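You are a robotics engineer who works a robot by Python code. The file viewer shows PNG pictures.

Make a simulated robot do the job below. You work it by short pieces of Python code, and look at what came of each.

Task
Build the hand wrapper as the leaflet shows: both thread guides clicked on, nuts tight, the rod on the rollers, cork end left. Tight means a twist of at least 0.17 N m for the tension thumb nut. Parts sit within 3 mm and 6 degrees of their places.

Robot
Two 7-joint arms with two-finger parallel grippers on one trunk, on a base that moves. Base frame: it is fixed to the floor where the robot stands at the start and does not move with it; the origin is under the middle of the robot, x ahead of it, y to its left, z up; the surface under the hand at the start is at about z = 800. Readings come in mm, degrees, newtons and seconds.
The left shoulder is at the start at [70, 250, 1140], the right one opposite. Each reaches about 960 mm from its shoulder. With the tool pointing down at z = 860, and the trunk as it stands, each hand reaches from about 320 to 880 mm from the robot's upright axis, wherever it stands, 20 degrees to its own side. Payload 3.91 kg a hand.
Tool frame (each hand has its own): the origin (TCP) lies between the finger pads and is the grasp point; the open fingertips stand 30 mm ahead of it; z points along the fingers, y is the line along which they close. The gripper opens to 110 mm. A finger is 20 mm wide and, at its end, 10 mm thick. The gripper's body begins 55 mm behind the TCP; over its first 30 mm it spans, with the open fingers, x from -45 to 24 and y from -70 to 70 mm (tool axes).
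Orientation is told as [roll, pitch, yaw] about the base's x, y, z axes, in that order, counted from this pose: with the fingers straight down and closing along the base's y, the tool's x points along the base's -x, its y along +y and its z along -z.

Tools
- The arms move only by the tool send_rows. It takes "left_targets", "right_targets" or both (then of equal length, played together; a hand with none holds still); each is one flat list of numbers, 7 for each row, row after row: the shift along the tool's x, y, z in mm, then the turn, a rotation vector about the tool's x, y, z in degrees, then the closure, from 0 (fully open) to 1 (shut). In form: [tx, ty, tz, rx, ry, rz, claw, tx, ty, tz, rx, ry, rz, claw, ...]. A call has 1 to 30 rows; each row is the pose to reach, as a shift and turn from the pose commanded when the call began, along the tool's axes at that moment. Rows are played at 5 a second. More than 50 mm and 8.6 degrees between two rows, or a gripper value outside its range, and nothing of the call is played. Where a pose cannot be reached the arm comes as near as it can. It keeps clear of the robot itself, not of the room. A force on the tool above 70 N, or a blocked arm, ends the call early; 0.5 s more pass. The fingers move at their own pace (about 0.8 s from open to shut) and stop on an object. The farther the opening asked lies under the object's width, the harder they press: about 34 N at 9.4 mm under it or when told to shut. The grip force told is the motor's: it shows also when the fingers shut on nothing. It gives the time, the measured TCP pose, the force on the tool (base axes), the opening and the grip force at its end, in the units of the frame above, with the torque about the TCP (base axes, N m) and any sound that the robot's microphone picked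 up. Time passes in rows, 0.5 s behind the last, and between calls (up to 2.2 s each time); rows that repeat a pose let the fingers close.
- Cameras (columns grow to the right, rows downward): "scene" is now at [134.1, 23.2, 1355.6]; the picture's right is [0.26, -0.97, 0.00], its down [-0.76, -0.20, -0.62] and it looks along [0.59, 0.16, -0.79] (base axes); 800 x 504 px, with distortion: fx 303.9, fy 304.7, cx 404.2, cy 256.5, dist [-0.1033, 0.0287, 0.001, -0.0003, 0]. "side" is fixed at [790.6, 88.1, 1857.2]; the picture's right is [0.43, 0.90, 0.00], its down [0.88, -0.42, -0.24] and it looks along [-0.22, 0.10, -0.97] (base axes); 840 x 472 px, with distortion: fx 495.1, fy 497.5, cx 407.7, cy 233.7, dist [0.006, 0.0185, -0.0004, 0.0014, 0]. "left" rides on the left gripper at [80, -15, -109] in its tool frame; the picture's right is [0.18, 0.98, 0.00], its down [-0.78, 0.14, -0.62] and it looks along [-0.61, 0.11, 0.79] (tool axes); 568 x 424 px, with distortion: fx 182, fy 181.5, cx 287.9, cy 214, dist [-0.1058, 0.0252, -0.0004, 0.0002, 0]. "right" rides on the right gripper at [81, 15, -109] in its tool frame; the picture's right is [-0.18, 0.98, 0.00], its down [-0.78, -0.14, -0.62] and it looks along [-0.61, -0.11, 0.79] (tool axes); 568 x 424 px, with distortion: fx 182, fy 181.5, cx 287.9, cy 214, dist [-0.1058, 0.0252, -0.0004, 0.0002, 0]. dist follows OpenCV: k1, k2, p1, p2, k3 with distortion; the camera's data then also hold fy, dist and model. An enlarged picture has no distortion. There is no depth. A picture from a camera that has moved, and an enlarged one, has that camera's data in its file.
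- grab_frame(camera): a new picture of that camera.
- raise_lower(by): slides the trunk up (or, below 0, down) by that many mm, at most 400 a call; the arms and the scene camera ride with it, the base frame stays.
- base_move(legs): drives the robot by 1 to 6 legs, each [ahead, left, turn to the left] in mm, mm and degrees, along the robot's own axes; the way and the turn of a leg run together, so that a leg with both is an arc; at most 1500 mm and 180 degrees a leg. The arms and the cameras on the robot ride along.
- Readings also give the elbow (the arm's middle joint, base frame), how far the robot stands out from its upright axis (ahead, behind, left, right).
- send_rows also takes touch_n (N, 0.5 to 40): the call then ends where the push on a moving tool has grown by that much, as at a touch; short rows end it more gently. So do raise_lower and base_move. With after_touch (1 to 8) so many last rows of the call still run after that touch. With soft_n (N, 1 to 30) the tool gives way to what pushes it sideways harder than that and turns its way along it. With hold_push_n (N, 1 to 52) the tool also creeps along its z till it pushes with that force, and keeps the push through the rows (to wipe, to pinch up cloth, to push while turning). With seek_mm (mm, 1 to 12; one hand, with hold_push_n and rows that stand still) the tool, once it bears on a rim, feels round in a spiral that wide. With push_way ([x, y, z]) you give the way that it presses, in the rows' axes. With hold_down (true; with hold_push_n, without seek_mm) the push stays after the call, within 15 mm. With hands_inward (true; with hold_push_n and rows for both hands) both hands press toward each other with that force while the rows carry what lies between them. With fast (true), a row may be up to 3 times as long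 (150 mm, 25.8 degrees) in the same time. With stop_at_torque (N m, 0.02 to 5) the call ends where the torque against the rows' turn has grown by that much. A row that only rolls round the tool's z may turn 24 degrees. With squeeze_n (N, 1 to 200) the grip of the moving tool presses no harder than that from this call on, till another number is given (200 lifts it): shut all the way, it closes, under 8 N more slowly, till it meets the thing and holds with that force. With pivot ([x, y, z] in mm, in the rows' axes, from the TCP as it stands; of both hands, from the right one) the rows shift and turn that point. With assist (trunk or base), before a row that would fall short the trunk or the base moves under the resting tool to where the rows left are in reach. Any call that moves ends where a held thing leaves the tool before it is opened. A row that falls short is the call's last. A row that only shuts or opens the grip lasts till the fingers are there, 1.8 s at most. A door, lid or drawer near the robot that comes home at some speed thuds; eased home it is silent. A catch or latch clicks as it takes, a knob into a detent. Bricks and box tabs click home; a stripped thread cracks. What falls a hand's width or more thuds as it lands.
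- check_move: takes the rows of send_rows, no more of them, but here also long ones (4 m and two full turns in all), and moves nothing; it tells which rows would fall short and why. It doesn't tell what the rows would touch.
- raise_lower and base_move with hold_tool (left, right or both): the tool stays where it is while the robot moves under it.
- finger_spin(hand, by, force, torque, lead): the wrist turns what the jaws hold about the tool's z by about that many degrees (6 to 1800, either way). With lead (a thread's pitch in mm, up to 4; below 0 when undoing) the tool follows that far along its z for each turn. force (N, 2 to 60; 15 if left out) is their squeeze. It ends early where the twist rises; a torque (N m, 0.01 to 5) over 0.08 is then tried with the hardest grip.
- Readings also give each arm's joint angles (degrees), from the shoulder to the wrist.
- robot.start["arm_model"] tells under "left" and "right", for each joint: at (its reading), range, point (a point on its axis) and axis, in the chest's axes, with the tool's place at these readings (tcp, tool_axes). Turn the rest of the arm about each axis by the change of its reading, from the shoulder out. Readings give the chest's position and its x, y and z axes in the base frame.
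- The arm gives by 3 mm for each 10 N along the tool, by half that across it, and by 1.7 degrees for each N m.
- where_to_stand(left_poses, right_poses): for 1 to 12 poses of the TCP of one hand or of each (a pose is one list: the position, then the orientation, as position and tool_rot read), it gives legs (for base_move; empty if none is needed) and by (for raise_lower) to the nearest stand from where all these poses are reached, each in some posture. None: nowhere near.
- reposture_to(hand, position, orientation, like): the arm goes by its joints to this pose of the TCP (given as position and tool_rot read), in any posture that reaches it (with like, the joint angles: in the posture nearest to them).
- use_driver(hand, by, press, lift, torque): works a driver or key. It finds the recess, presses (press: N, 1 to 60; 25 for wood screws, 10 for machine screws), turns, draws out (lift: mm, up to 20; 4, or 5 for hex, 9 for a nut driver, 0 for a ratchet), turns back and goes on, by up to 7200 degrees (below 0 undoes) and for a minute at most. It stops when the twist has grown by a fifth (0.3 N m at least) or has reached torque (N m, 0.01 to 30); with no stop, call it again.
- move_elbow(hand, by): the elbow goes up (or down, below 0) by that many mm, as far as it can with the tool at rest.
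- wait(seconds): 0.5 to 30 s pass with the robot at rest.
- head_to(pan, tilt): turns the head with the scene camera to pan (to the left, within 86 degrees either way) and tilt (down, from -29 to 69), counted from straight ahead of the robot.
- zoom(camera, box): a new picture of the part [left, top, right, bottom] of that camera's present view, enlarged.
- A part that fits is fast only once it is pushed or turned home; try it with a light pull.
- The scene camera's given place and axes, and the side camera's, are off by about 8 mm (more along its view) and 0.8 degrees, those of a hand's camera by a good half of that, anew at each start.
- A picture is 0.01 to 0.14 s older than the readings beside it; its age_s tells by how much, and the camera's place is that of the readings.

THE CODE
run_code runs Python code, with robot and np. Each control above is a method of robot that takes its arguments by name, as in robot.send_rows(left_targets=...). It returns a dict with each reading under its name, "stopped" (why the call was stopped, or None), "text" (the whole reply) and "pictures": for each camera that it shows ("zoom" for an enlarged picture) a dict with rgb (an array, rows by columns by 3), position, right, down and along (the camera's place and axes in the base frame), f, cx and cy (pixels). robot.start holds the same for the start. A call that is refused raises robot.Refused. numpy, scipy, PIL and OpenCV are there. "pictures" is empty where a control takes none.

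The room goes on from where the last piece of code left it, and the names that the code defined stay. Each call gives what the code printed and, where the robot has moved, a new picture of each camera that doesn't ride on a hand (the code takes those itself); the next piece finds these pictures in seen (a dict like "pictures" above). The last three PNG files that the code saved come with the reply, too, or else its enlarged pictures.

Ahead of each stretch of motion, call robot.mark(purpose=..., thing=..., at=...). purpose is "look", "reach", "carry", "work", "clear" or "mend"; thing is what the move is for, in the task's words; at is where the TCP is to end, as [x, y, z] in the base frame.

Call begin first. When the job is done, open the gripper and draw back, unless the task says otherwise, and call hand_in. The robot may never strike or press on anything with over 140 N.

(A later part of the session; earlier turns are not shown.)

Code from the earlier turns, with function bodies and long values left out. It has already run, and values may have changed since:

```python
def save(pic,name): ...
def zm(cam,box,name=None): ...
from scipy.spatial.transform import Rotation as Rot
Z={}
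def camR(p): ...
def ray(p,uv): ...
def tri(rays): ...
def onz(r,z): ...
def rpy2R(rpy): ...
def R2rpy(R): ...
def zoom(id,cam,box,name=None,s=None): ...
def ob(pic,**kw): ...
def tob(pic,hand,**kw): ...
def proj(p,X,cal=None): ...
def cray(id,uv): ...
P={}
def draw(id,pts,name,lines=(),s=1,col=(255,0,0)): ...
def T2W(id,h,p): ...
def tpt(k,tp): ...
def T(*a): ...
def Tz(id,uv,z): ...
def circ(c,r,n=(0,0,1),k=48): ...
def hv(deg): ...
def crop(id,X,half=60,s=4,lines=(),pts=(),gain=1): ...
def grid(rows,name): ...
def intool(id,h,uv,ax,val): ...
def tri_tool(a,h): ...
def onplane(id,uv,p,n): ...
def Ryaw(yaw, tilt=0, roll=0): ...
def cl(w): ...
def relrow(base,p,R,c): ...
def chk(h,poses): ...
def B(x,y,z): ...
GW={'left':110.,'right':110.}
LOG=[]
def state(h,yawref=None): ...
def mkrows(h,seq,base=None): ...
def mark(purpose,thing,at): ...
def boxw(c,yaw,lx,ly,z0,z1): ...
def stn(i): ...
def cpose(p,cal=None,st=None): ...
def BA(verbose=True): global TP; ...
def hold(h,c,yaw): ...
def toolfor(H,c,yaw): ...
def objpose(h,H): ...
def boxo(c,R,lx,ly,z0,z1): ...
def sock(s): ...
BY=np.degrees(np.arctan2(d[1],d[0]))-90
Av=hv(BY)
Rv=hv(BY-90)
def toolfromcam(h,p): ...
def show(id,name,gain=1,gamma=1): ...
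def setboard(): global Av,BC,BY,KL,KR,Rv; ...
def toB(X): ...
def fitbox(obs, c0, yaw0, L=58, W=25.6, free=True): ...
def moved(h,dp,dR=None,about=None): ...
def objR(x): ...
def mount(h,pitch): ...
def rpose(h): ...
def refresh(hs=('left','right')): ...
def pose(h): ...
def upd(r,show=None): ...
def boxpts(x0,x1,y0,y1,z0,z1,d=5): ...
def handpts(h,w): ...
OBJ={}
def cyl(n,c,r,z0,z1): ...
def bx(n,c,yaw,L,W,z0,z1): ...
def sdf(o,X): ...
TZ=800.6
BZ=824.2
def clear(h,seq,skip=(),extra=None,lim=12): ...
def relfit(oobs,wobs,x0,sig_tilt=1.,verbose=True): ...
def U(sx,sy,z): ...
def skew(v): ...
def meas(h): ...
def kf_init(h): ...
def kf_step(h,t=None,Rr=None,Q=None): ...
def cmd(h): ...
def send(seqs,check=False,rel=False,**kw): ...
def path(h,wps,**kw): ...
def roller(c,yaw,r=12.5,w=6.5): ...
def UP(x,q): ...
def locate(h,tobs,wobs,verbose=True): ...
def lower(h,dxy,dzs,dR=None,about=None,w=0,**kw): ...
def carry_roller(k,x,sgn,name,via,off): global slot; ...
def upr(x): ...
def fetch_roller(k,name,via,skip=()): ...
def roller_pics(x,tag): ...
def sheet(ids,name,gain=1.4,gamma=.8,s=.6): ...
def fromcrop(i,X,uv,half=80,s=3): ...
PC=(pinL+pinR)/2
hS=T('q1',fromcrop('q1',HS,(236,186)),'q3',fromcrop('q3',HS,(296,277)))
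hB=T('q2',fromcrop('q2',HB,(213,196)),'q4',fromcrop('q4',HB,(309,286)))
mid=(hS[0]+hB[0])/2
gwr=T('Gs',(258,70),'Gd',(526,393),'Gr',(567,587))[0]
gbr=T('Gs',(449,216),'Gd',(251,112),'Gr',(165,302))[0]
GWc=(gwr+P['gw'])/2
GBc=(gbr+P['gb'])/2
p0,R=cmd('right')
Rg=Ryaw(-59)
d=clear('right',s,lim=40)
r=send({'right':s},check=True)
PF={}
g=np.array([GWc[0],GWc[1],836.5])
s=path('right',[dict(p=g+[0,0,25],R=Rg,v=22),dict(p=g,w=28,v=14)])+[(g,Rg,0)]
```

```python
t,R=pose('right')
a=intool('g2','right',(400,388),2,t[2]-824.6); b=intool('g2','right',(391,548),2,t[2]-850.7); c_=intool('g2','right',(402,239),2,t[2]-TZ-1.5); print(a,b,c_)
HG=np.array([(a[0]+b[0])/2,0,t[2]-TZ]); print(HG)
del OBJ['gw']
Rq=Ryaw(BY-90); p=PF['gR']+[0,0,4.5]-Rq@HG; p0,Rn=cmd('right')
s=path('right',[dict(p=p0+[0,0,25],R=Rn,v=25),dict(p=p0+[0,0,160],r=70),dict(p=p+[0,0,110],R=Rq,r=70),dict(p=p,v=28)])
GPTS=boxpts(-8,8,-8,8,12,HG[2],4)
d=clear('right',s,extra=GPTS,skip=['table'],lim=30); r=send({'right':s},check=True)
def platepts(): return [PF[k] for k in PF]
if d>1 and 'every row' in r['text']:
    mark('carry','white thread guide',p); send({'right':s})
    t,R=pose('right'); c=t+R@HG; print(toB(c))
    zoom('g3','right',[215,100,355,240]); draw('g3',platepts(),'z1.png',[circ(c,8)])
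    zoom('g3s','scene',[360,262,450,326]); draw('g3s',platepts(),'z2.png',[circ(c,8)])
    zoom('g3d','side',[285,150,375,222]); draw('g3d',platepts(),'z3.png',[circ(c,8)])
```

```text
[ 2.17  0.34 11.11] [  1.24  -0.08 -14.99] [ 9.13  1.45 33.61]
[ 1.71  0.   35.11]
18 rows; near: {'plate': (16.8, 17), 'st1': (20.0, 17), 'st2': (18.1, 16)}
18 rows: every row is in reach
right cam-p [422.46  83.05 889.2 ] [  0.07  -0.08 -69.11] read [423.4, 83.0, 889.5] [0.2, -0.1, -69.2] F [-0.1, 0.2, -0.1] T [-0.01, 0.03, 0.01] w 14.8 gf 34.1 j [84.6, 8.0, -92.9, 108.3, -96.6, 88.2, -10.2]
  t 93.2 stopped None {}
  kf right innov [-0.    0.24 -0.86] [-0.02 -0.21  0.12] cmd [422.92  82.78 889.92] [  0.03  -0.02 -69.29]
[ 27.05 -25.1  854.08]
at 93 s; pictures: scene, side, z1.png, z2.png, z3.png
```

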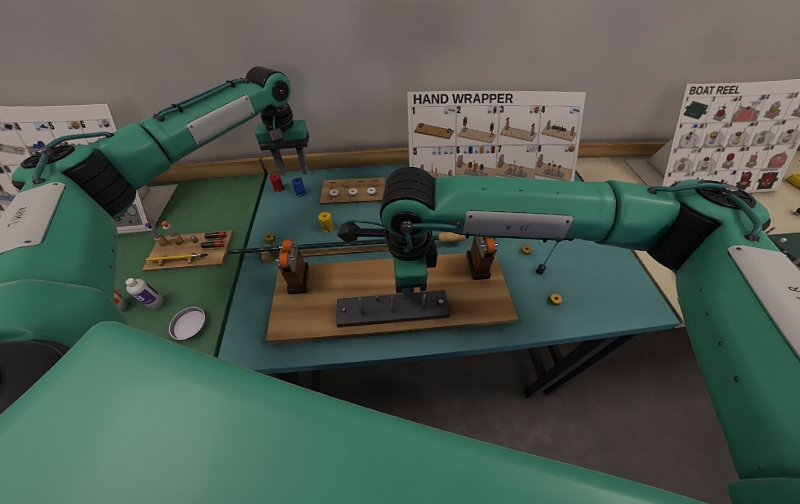

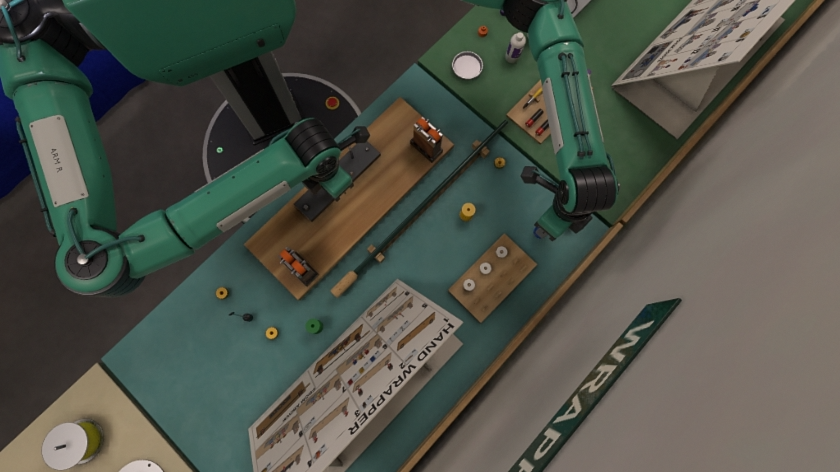

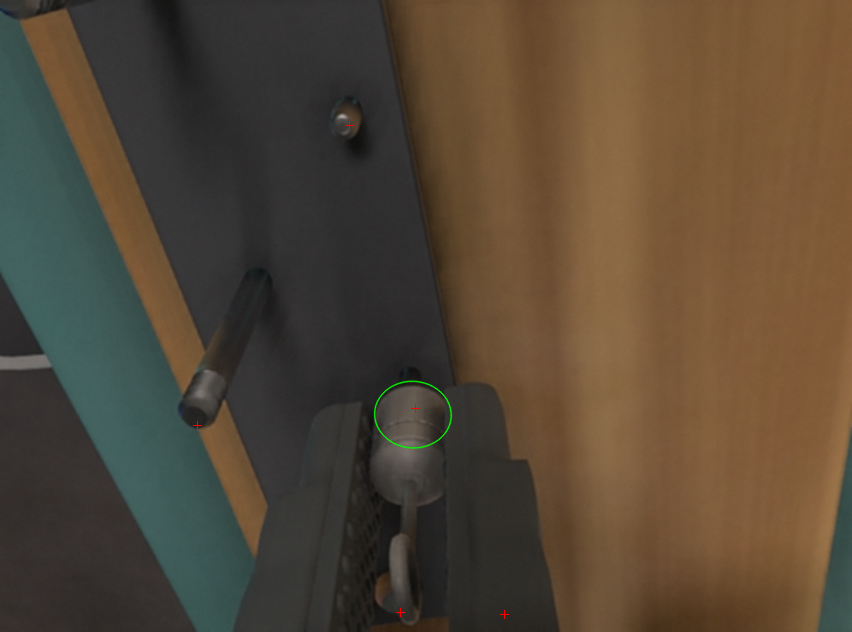

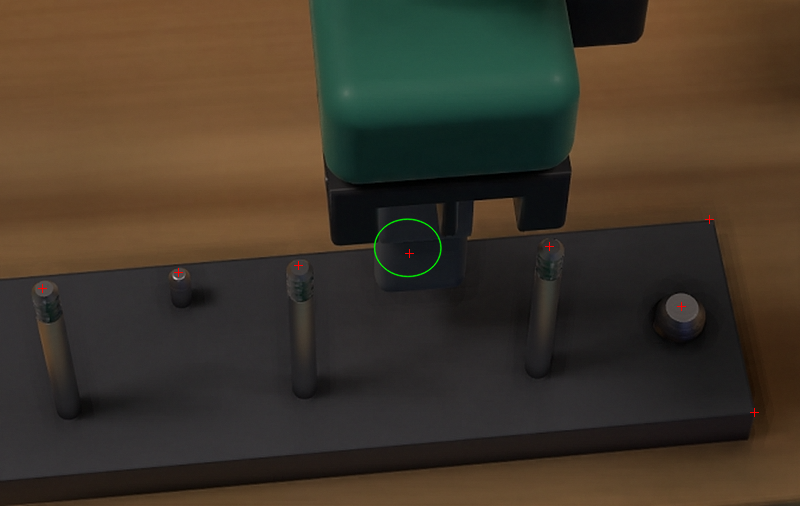

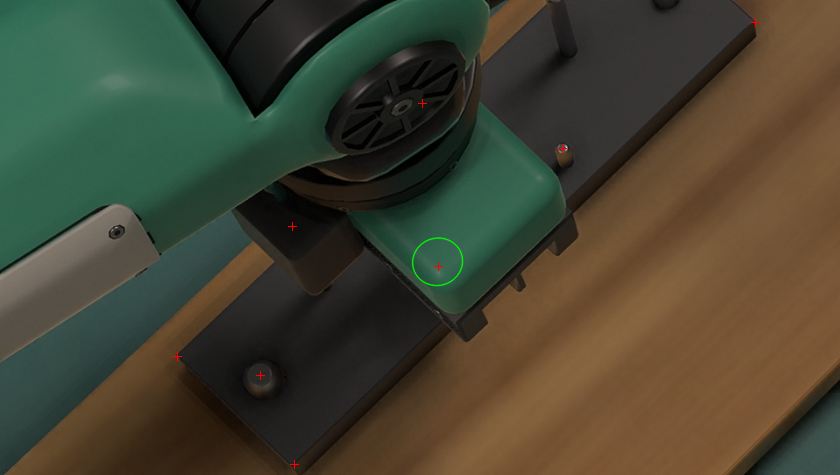

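```python
for k,x in(('sL',-56.3),('sM',-.35),('sR',55.6)): PF[k]=B(x,-51.7,894.3)
PF['gL']=B(-28.35,-24.9,850.7);PF['gR']=B(27.55,-24.8,850.7)
def base(k): return np.array([*PF[k][:2],838.2])
RAIL=lambda sx,sy: (23.3*sx,55.3*sy,-55.4)
t,R=locate('right',[('g3s',RAIL(1,-1),(333,245)),('g3s',RAIL(-1,-1),(565,228)),('g3d',RAIL(1,1),(577,238)),('g3d',RAIL(-1,1),(467,342))],
 [('g3',PF['gL'],(342,124)),('g3',PF['sM'],(196,415)),('g3',base('sM'),(258,280)),
  ('g3s',PF['sM'],(299,266)),('g3s',PF['sR'],(550,245)),('g3s',PF['gL'],(179,273)),('g3d',PF['gL'],(563,148)),('g3d',PF['pinR'],(260,376))])
c=t+R@HG; print('guide foot',toB(c),'pin',toB(PF['gR']))
print(intool('g3','right',(410,485),2,11.1),intool('g3','right',(405,577),2,-15),intool('g3','right',(411,386),2,33.6))
```

```text
true tool [ 28.56 -23.86 892.16] delta [ 1.14  0.59  2.97  0.03 -0.02 -0.05] sd [0.14 0.17 0.39] res [-1.  1.  1. -0.  1. -2. -1.  2.  1. -0. -1.  1.  1. -0. -0. -0.  0.  1. -0. -1. -0.  0.  0. -0.]
guide foot [ 26.89 -23.81 857.05] pin [ 27.55 -24.8  850.7 ]
[ 0.88 -0.06 11.1 ] [  1.6   -0.02 -15.  ] [ 9.22  1.28 33.6 ]
at 93 s; pictures: none, as the robot has not moved
```

```python
zoom('g3b','right',[130,20,400,260]); draw('g3b',platepts()+[base(k) for k in('sL','sM','gL','gR')],'z1.png')
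t1,R1=locate('right',[],[('g3',PF['gL'],(342,124)),('g3',PF['sM'],(196,415)),('g3',base('sM'),(258,280))]); print(toB(t1+R1@HG))
t2,R2=locate('right',[('g3s',RAIL(1,-1),(333,245)),('g3s',RAIL(-1,-1),(565,228)),('g3d',RAIL(1,1),(577,238)),('g3d',RAIL(-1,1),(467,342))],
 [('g3s',PF['sM'],(299,266)),('g3s',PF['sR'],(550,245)),('g3s',PF['gL'],(179,273)),('g3d',PF['gL'],(563,148)),('g3d',PF['pinR'],(260,376))]); print(toB(t2+R2@HG))
print(proj(Z['g3'],np.array([PF['gL'],PF['sM'],base('sM'),base('gR')])))
show('g3','z2.png',2,.7)
```

```text
true tool [ 28.65 -23.99 891.89] delta [ 1.06  0.46  2.69  0.05 -0.07 -0.04] sd [0.2  0.33 0.68] res [ 1. -0. -1.  1.  1. -0.]
[ 26.98 -23.9  856.78]
true tool [ 28.57 -23.77 891.57] delta [ 1.23  0.61  2.38 -0.01  0.03 -0.02] sd [0.38 0.31 0.59] res [-1.  1.  1. -0.  1. -1. -1.  2. -0. -0.  0.  0. -0. -1. -1.  0. -0. -1.]
[ 26.91 -23.76 856.46]
[[349.1  124.78]
 [197.17 423.49]
 [262.17 283.11]
 [415.8  380.86]]
at 93 s; pictures: z1.png, z2.png
```

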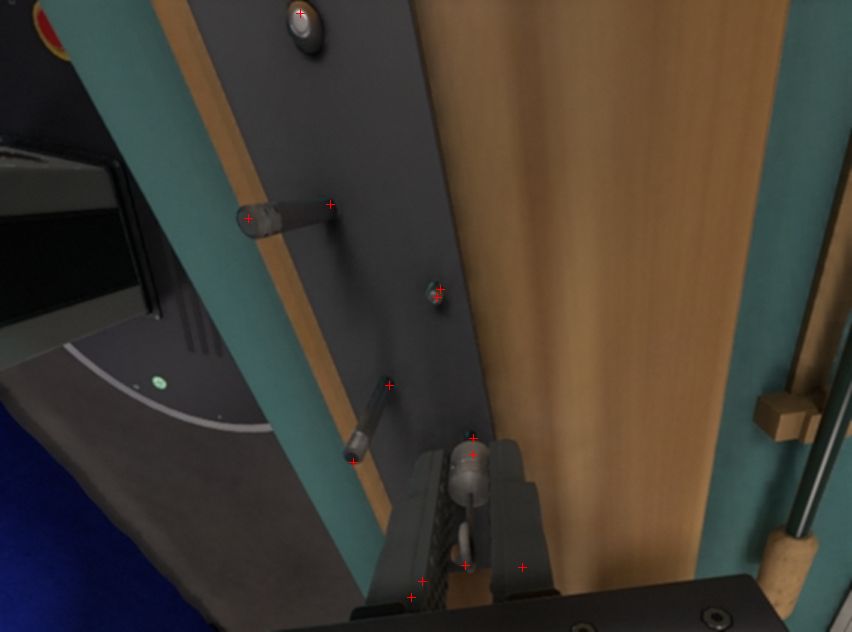

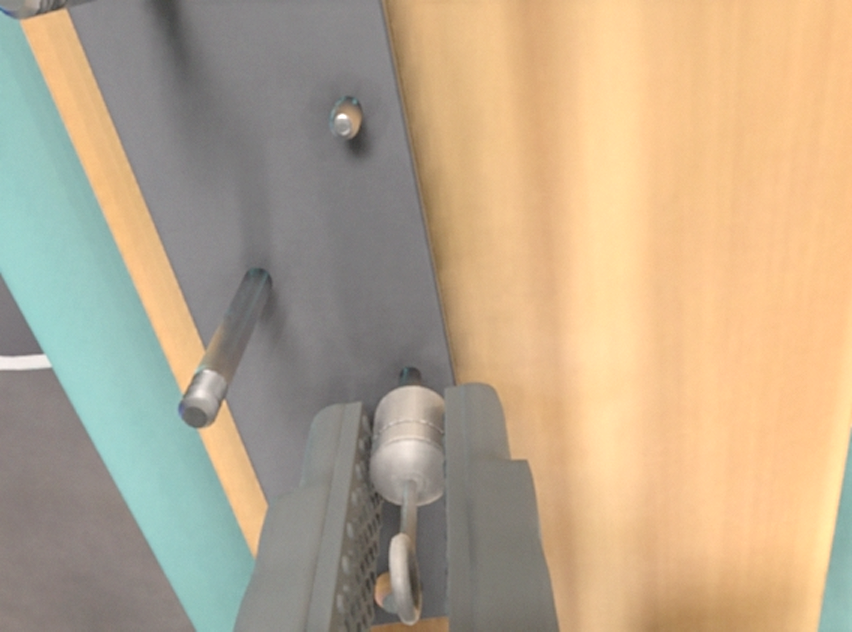

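```python
mark('carry','white thread guide',pose('right')[0]-[0,0,18])
lower('right',.25*Rv-.9*Av,(1.5,4,6.5,9,12,15,17,19,20.5,22),touch_n=4)
zoom('g4','right',[215,100,355,240]); show('g4','z1.png',2,.7)
print(LOG[-1])
```

```text
right cam-p [420.63  81.26 872.3 ] [  0.12  -0.02 -69.17] read [422.5, 81.8, 872.9] [0.2, 0.0, -69.2] F [0.1, 1.6, -0.8] T [0.05, 0.03, -0.03] w 14.8 gf 34.1 j [83.3, 8.1, -94.3, 108.3, -98.3, 87.1, -10.2]
  t 95.6 stopped stopped in row 9 (right hand): the force on the tool changed by as much as was asked; the commanded pose now lies on the row's line, as far along as the tool got {'heard': 'snap'}
  kf right innov [-0.6  -0.96  3.42] [-0.03 -0.17  0.15] cmd [421.99  82.02 872.81] [  0.05  -0.02 -69.26]
  went down 16.9
clock: 95.6
left_position: [684.3, 457.4, 898.7]
left_tool_rot: [-0.1, 0.0, 20.6]
left_ft_force: [-0.2, -0.7, -0.7]
left_wrist_torque: [0.01, -0.02, 0.0]
left_grip_width: 45.5
left_grip_force: 0.0
left_joint angles: [78.6, 52.7, -77.5, 72.4, 82.4, -91.0, 39.6]
left_elbow: [325.1, 555.2, 1088.6]
right_position: [422.5, 81.8, 872.9]
right_tool_rot: [0.2, 0.0, -69.2]
right_ft_force: [0.1, 1.6, -0.8]
right_wrist_torque: [0.05, 0.03, -0.03]
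right_grip_width: 14.8
right_grip_force: 34.1
right_joint angles: [83.3, 8.1, -94.3, 108.3, -98.3, 87.1, -10.2]
right_elbow: [466.7, -285.4, 1086.6]
right joints allow a turn about the tool's z of: [190.0, -160.0]
trunk travel left (down, up): [-570.0, 370.0]
robot x, y, heading: [-3.0, -1.0, -0.2]
stands out: [734.0, 290.0, 633.0, 348.0]
chest position: [5.0, 2.2, 1133.6]
chest axes: [[1.0, 0.0, -0.0042], [0.0, 1.0, -0.0018], [0.0042, 0.0018, 1.0]]
head pan, tilt: [15.0, 51.8]
heard: snap
stopped in row 9 (right hand): the force on the tool changed by as much as was asked; the commanded pose now lies on the row's line, as far along as the tool got
at 96 s; pictures: scene, side, z1.png
```

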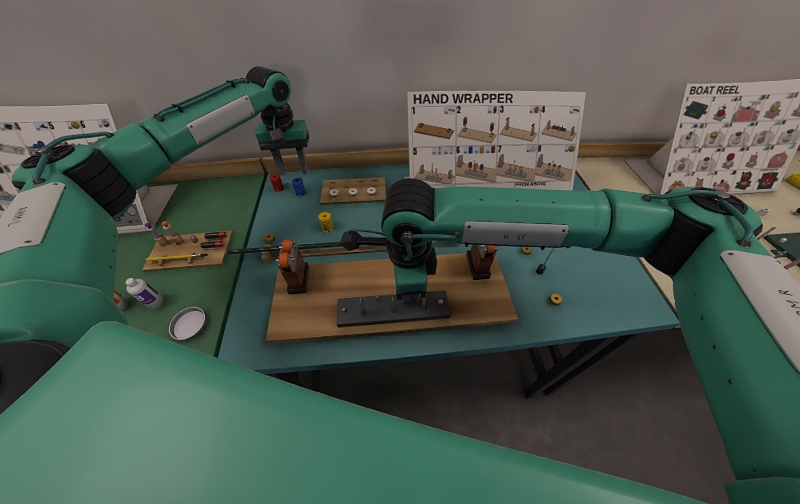

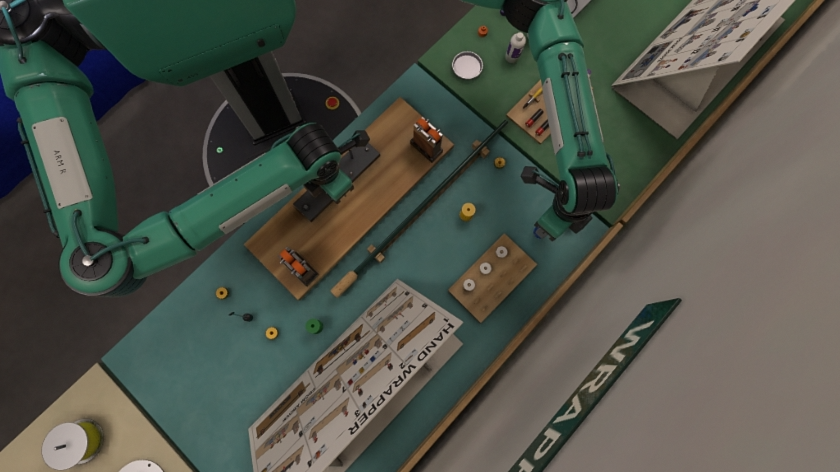

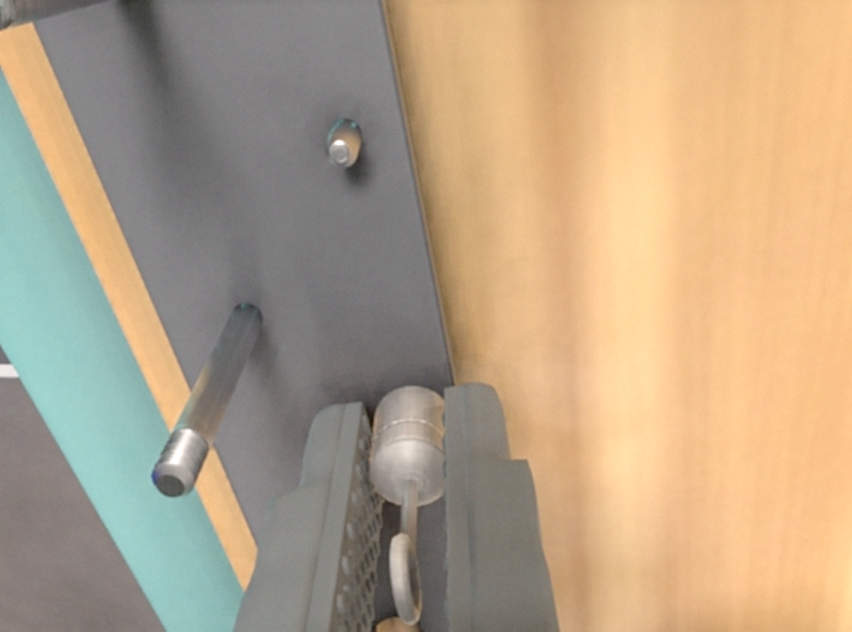

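```python
def presspull(h,name,down=3.,up=1.5):
    p,R=pose(h); mark('work',name,p+[0,0,up])
    r=send({h:[(p+[0,0,dz],R,0) for dz in(-down/2,-down,-down,-down/3,up/2,up,up,up)]},rel=True); return r
r=presspull('right','white thread guide')
zoom('g5','right',[215,100,355,240]); show('g5','z1.png',2,.7)
```

```text
right cam-p [420.06  82.33 874.84] [  0.14  -0.27 -69.22] read [422.4, 82.6, 875.6] [0.3, -0.1, -69.2] F [-0.5, 0.3, -2.9] T [-0.02, -0.06, -0.03] w 14.8 gf 34.0 j [83.4, 8.0, -94.2, 108.3, -98.3, 87.3, -10.1]
  t 97.3 stopped None {'left_mean force': [-0.03, 0.24, -0.14], 'right_mean force': [-0.3, 0.32, -2.62]}
  kf right innov [-0.69  0.4   1.78] [-0.05 -0.12  0.1 ] cmd [421.87  82.07 875.2 ] [  0.06  -0.03 -69.25]
at 97 s; pictures: scene, side, z1.png
```

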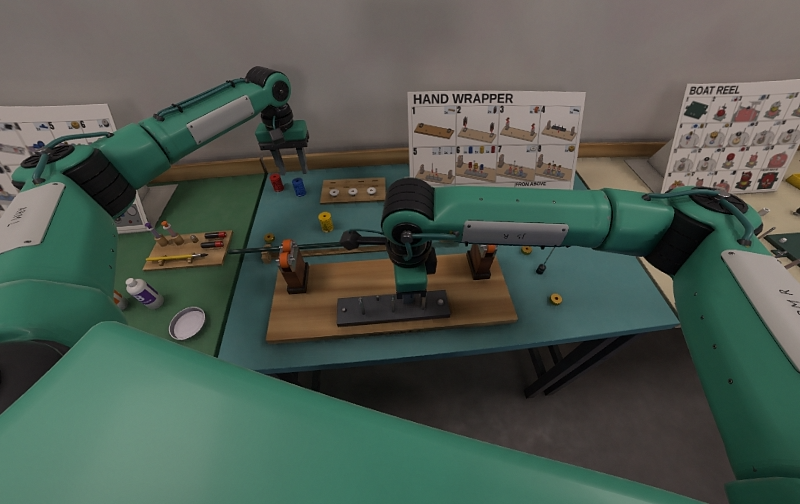

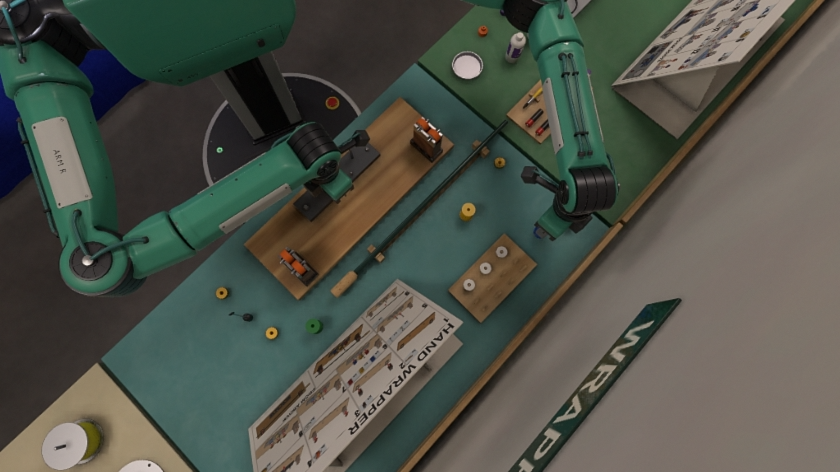

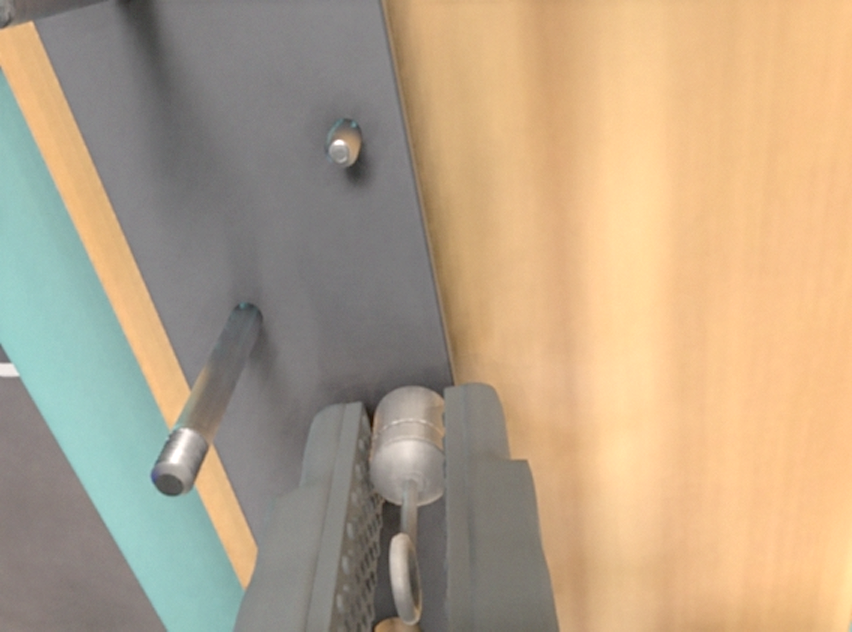

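```python
cyl('gw',PF['gR'],8,838,897)
p0,R=cmd('right'); p0=p0-[0,0,2.6]; g=np.array([GBc[0],GBc[1],867.]); Rg=Ryaw(-84); GW['right']=26
s=[(p0,R,0),(p0,R,26)]+path('right',[dict(p=p0+[0,0,45],R=R,v=25),dict(p=p0+[0,0,120],r=45),dict(p=g+[0,0,130],R=Rg,w=26,r=35),dict(p=g+[0,0,88],v=30)],start=(p0,R))
d=clear('right',s[1:],lim=30)
if d>1:
    mark('reach','black thread guide',s[-1][0]); send({'right':s})
    zoom('g6','right',[215,90,345,230]); draw('g6',[P['gb'],P['nut3']],'z1.png',[circ(gbr,4.6,hv(6)),circ([*GBc[:2],TZ],8),circ([*GBc[:2],822],8)])
    zoom('ps2','scene',[325,270,460,335]); draw('ps2',platepts(),'z2.png',[circ([*PF['gR'][:2],838.2+50.1],6.2,Av),circ(base('gR'),8)])
    zoom('pd2','side',[285,135,390,225]); draw('pd2',platepts(),'z3.png',[circ([*PF['gR'][:2],838.2+50.1],6.2,Av),circ(base('gR'),8)])
```

```text
16 rows; near: {'board': (18.4, 0), 'gb': (9.2, 15), 'plate': (4.3, 0), 'st1': (16.0, 0), 'st2': (13.6, 0), 'gw': (3.0, 0)}
right cam-p [ 585.86 -185.49  954.96] [ -0.11  -0.37 -83.73] read [585.5, -184.6, 954.2] [-0.1, -0.2, -83.8] F [0.8, -0.8, -0.3] T [-0.02, 0.02, -0.02] w 25.9 gf 0.1 j [87.7, 41.1, -85.3, 102.0, -91.3, 93.6, -35.4]
  t 101.2 stopped None {}
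  kf right innov [-0.67  0.32 -0.33] [-0.26  0.04  0.27] cmd [ 586.17 -185.16  954.93] [ -0.01  -0.02 -83.99]
at 101 s; pictures: scene, side, z1.png, z2.png, z3.png
```

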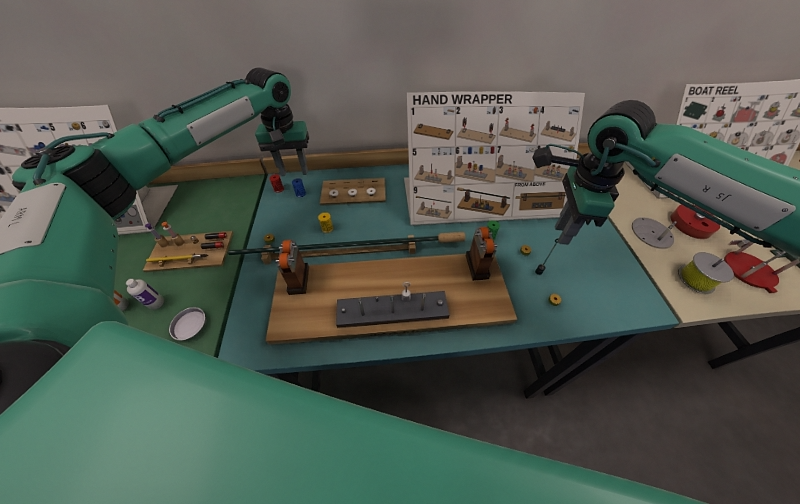

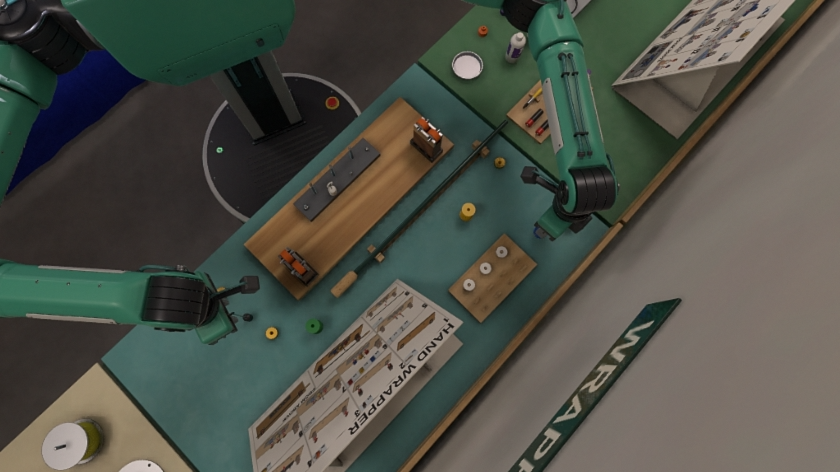

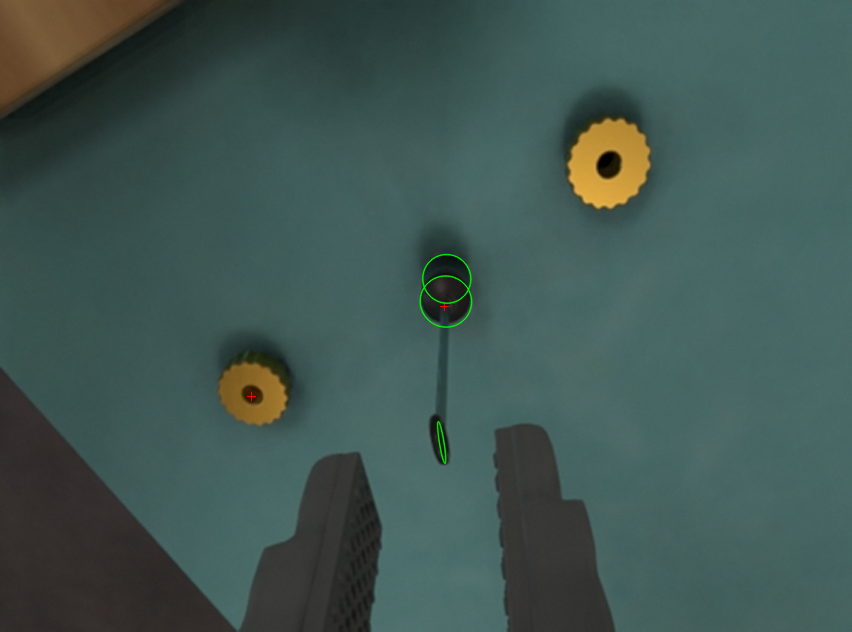

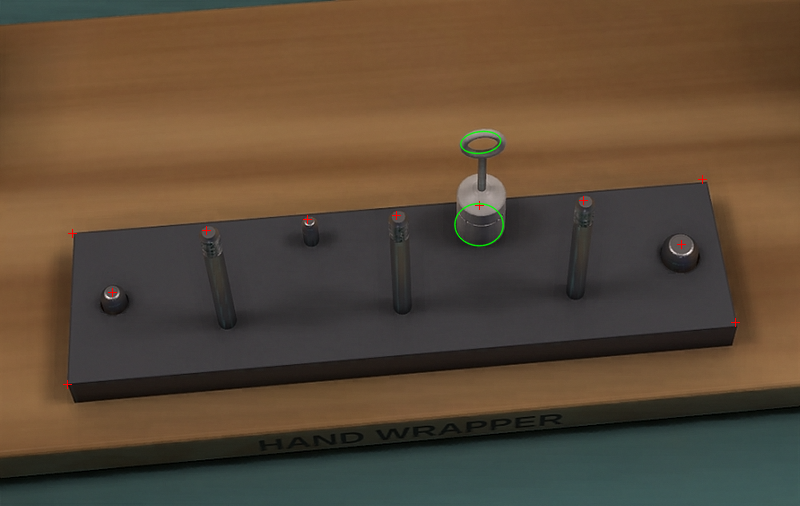

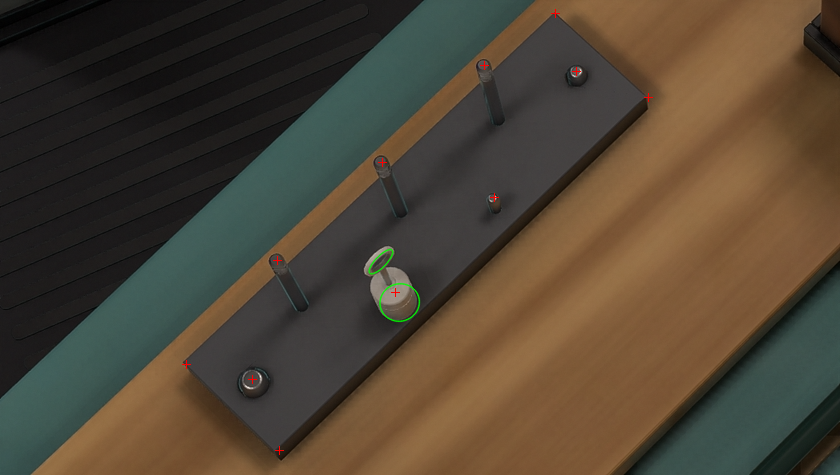

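```python
for k in PF:
    if not k.startswith('pin'): PF[k]=PF[k]+.3*Rv-.15*Av
zoom('g7','right',[268,172,308,202])
t,R=pose('right'); cr=Tz('g6',(439.5,440),gbr[2])
grid([[crop('g7',cr,200,1,[circ(cr,4.6,hv(a+90))],gain=2.5) for a in(-88,-84,-80)]],'z1.png')
```

```text
at 101 s; pictures: z1.png
```

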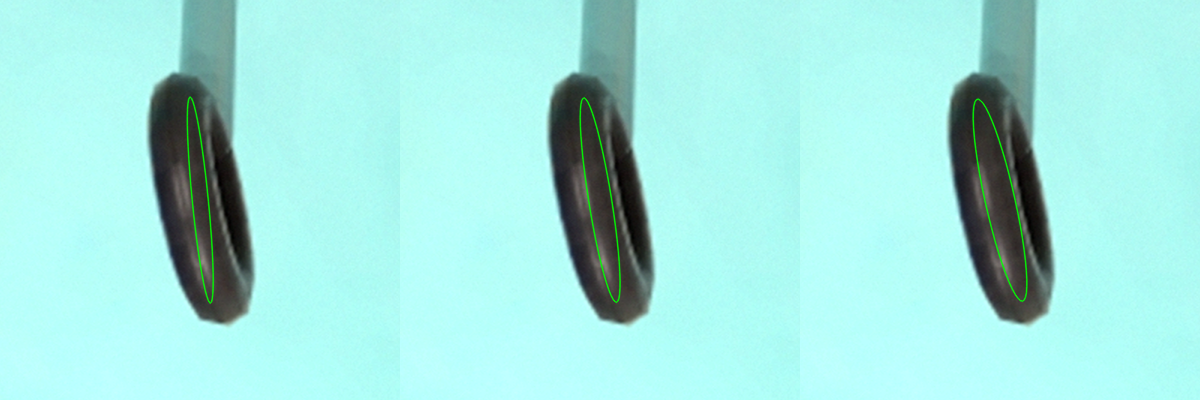

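```python
Rg=Ryaw(-81.5); g=np.array([GBc[0],GBc[1],867.])+.3*hv(96)
s=path('right',[dict(p=g+[0,0,30],R=Rg,w=20,v=25),dict(p=g,w=13,v=14)])+[(g,Rg,0)]
mark('reach','black thread guide',g); send({'right':s})
zoom('g8','right',[235,130,345,260]); draw('g8',[P['gb']],'z1.png',[circ([*GBc[:2],TZ],8),circ([*GBc[:2],822],8)])
zoom('g8s','scene',[520,228,600,285]); show('g8s','z2.png',1.8,.7)
```

```text
right cam-p [ 583.35 -185.34  867.23] [  0.04   0.04 -81.62] read [586.3, -184.2, 866.2] [-0.1, 0.1, -81.6] F [0.2, -0.2, 0.6] T [0.02, 0.0, -0.03] w 2.0 gf 33.9 j [80.4, 40.8, -88.6, 100.9, -98.3, 86.4, -38.1]
  t 103.7 stopped None {}
  kf right innov [-1.4   0.2  -0.46] [ 0.03  0.04 -0.06] cmd [ 585.96 -184.93  866.86] [ -0.01   0.01 -81.52]
at 104 s; pictures: scene, side, z1.png, z2.png
```

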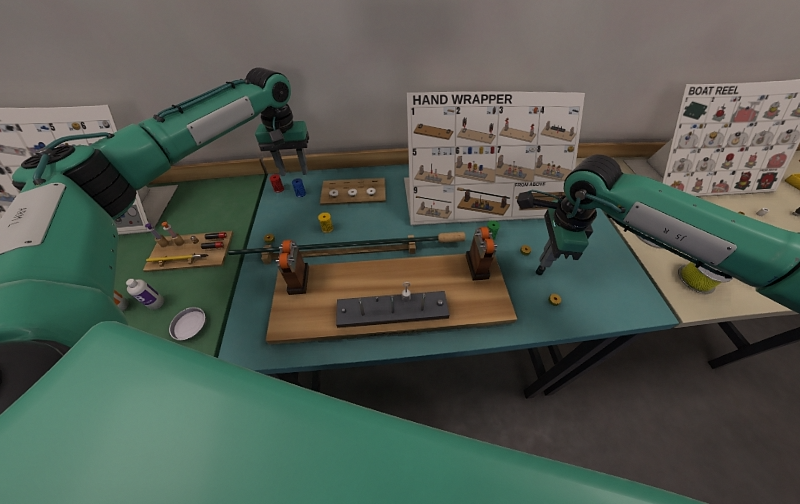

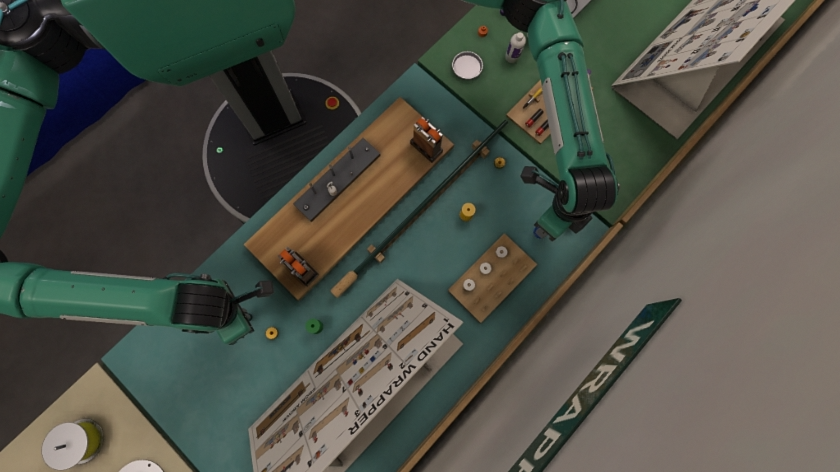

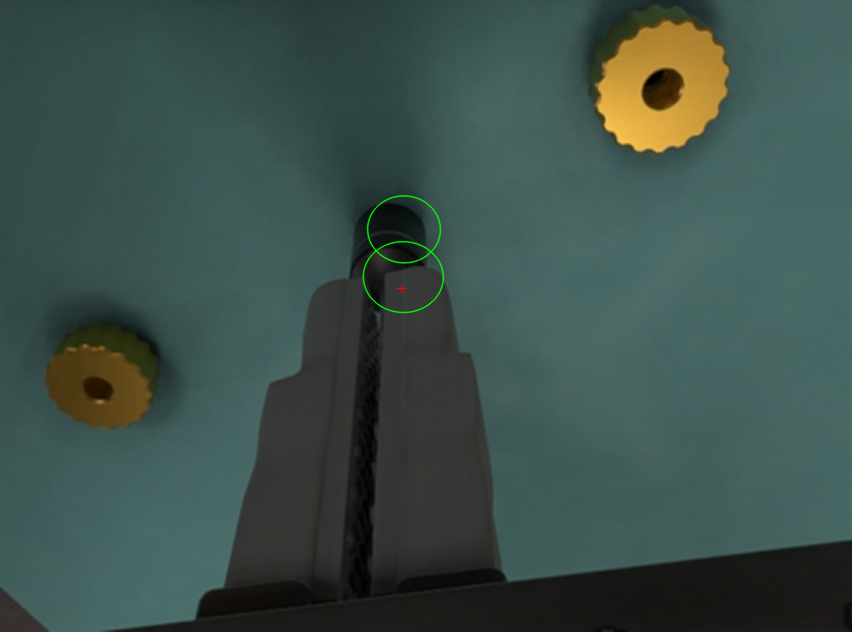

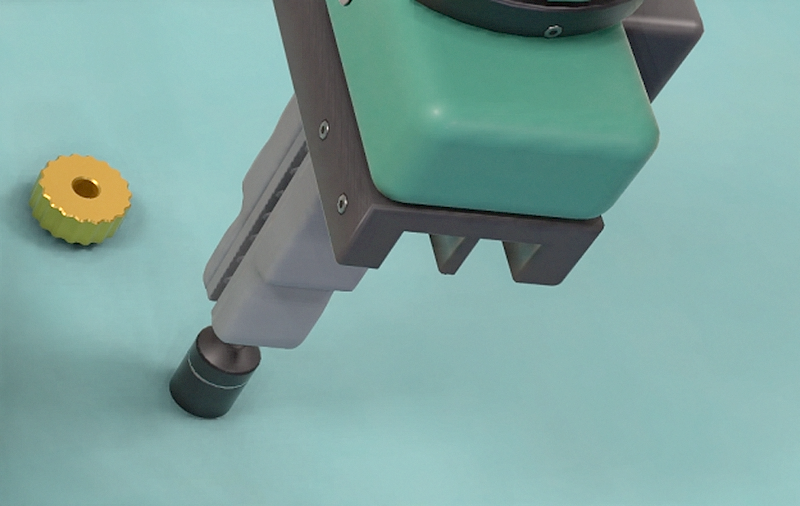

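```python
del OBJ['gb']
HG=np.array([0.3,0,66.6]); Rq=Ryaw(BY-90); p=PF['gL']+[0,0,4]-Rq@HG; p0,Rn=cmd('right')
s=path('right',[dict(p=p0+[0,0,25],R=Rn,v=25),dict(p=p0+[0,0,110],r=70),dict(p=B(190,-25,995),r=80),dict(p=p+[0,0,75],R=Rq,r=30),dict(p=p,v=26)])
GPTS=np.vstack([boxpts(-8,8,-8,8,42,HG[2],4),boxpts(-1.5,1.5,-1.5,1.5,28,42,3)])
d=clear('right',s,extra=GPTS,skip=['table'],lim=30); r=send({'right':s},check=True)
if d>3 and 'every row' in r['text']:
    mark('carry','black thread guide',p); send({'right':s})
    t,R=pose('right'); c=t+R@HG; print(toB(c))
    zoom('g9','right',[205,70,365,230]); draw('g9',platepts()+[base('sL')],'z1.png',[circ(c,8)])
    zoom('g9s','scene',[330,265,420,329]); draw('g9s',platepts(),'z2.png',[circ(c,8)])
    zoom('g9d','side',[305,125,395,197]); draw('g9d',platepts(),'z3.png',[circ(c,8)])
```

```text
17 rows; near: {'U2': (21.1, 6), 'rRn': (22.3, 6), 'plate': (16.4, 16), 'st0': (21.9, 16), 'st1': (21.5, 16)}
17 rows: every row is in reach
right cam-p [402.82 135.12 921.28] [ -0.06  -0.04 -69.53] read [405.0, 136.1, 921.6] [-0.1, 0.1, -69.4] F [0.2, 0.2, -0.8] T [-0.02, 0.0, 0.03] w 2.0 gf 34.4 j [87.6, 0.0, -90.5, 104.0, -92.6, 90.0, -6.6]
  t 107.5 stopped None {}
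  kf right innov [ 1.3  -0.31  0.38] [ 0.03  0.09 -0.22] cmd [402.84 135.9  921.41] [ -0.01   0.01 -69.32]
[-27.2  -25.17 854.68]
at 108 s; pictures: scene, side, z1.png, z2.png, z3.png
```

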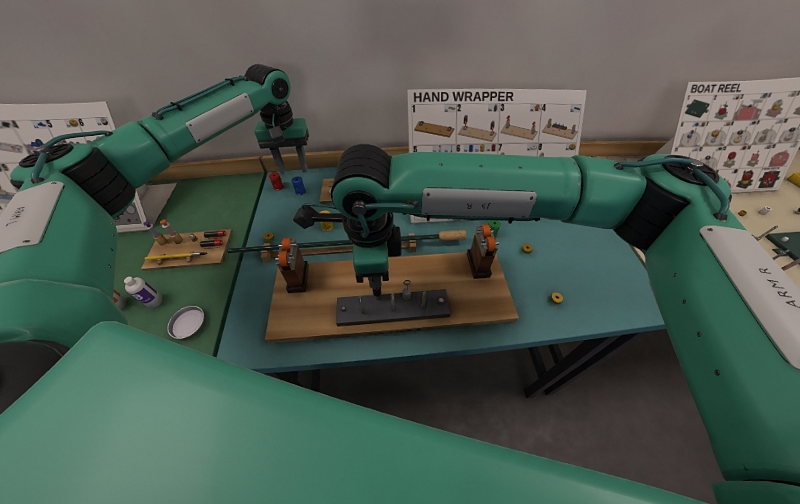

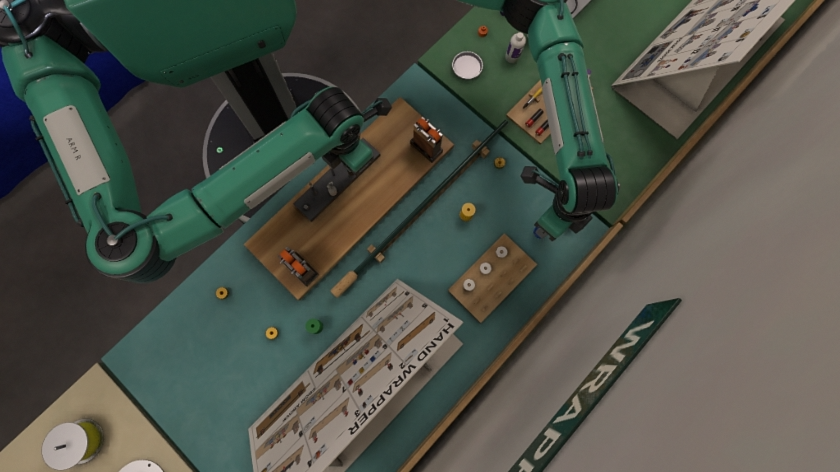

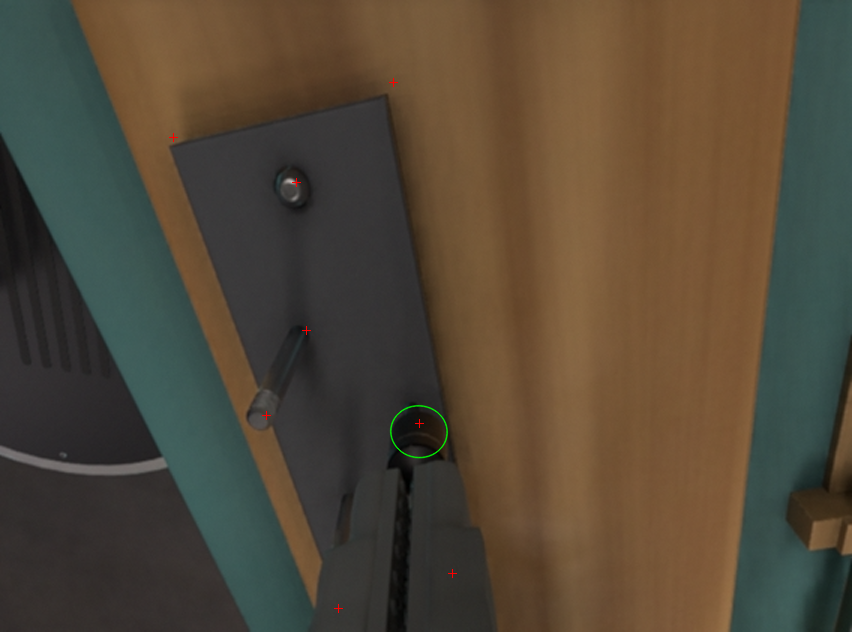

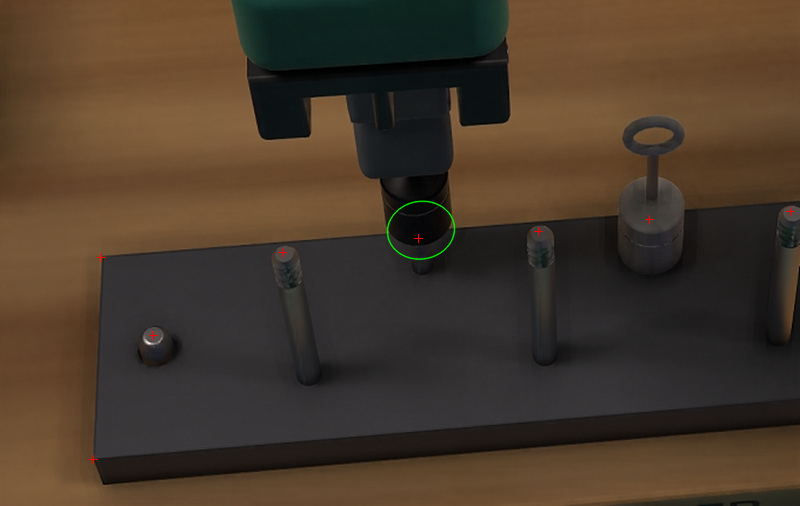

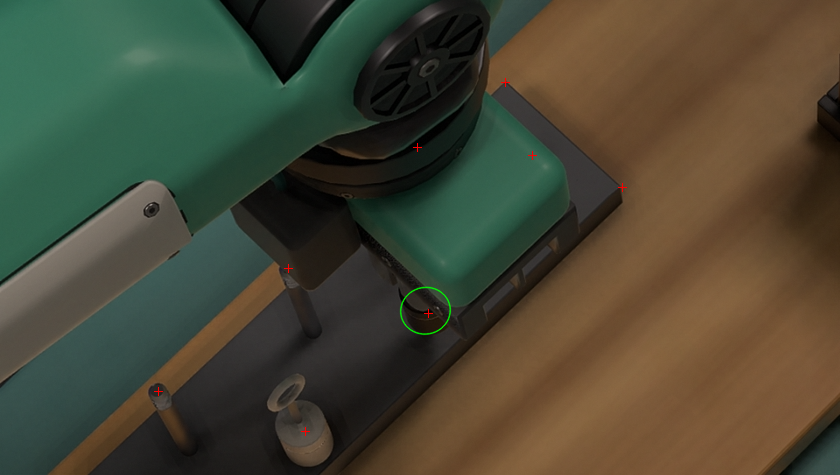

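```python
t,R=locate('right',[('g9s',RAIL(1,-1),(259,139)),('g9s',RAIL(-1,-1),(510,122))],
 [('g9',PF['pinL'],(290,188)),('g9',PF['sL'],(259,420)),('g9',PF['c_nl'],(170,146)),('g9',PF['c_fl'],(387,95)),
  ('g9s',PF['sL'],(285,253)),('g9s',PF['sM'],(540,232)),('g9s',PF['pinL'],(154,334))])
zoom('g10','right',[258,150,308,200]); zoom('g10s','scene',[364,278,390,304]); zoom('g10d','side',[340,158,370,182])
def footsheet(h,t,R,H,ids,r=8,hs=(0,14),pts=(),half=130,s=1.5):
    tc,Rc=pose(h); out=[]
    for i in ids:
        c=(tc+Rc@H) if Z[i]['cam']==h else t+R@H
        out.append(crop(i,c+[0,0,5],int(half*(1.3 if Z[i]['cam']!=h else 1.3)),1,[circ(c+[0,0,z],r) for z in hs],pts if Z[i]['cam']!=h else (),gain=3))
    grid([out],'z1.png')
footsheet('right',t,R,HG,['g10','g10s','g10d'],pts=[PF['gL'],base('gL')])
print(toB(t+R@HG),toB(PF['gL']))
```

```text
true tool [-28.49 -22.74 922.78] delta [1.66 2.28 1.51 0.04 0.09 0.05] sd [0.19 0.19 0.48] res [-0.  1.  1. -0.  0.  2.  1.  0. -0. -0. -1. -2. -1. -1. -0. -0.  0.  1.]
[-28.83 -22.9  856.18] [-28.05 -25.05 850.7 ]
at 108 s; pictures: z1.png
```

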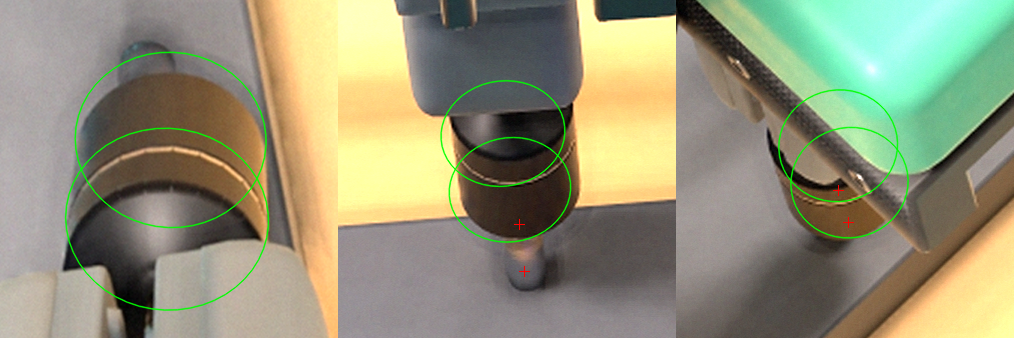

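```python
mark('carry','black thread guide',pose('right')[0]-[0,0,18]-2*Av)
lower('right',-.2*Rv-1.9*Av,(1,2.5,5,8,11,14,16.5,18.5,20,21.5),touch_n=4)
zoom('g11s','scene',[330,265,420,329]); draw('g11s',platepts(),'z1.png',[circ(base('gL'),8)])
```

```text
right cam-p [401.   135.5  903.81] [ -0.02  -0.15 -69.36] read [400.9, 135.6, 903.2] [-0.1, 0.1, -69.4] F [0.0, 0.5, -0.2] T [-0.02, 0.04, 0.0] w 2.0 gf 34.2 j [86.3, 0.0, -92.0, 104.2, -94.3, 88.8, -6.3]
  t 110.2 stopped stopped in row 10 (right hand): the force on the tool changed by as much as was asked; the commanded pose now lies on the row's line, as far along as the tool got {'heard': 'snap'}
  kf right innov [-0.05  0.04  3.66] [-0.02 -0.03 -0.06] cmd [401.   135.44 903.53] [ -0.01   0.01 -69.32]
  went down 17.5
at 110 s; pictures: scene, side, z1.png
```

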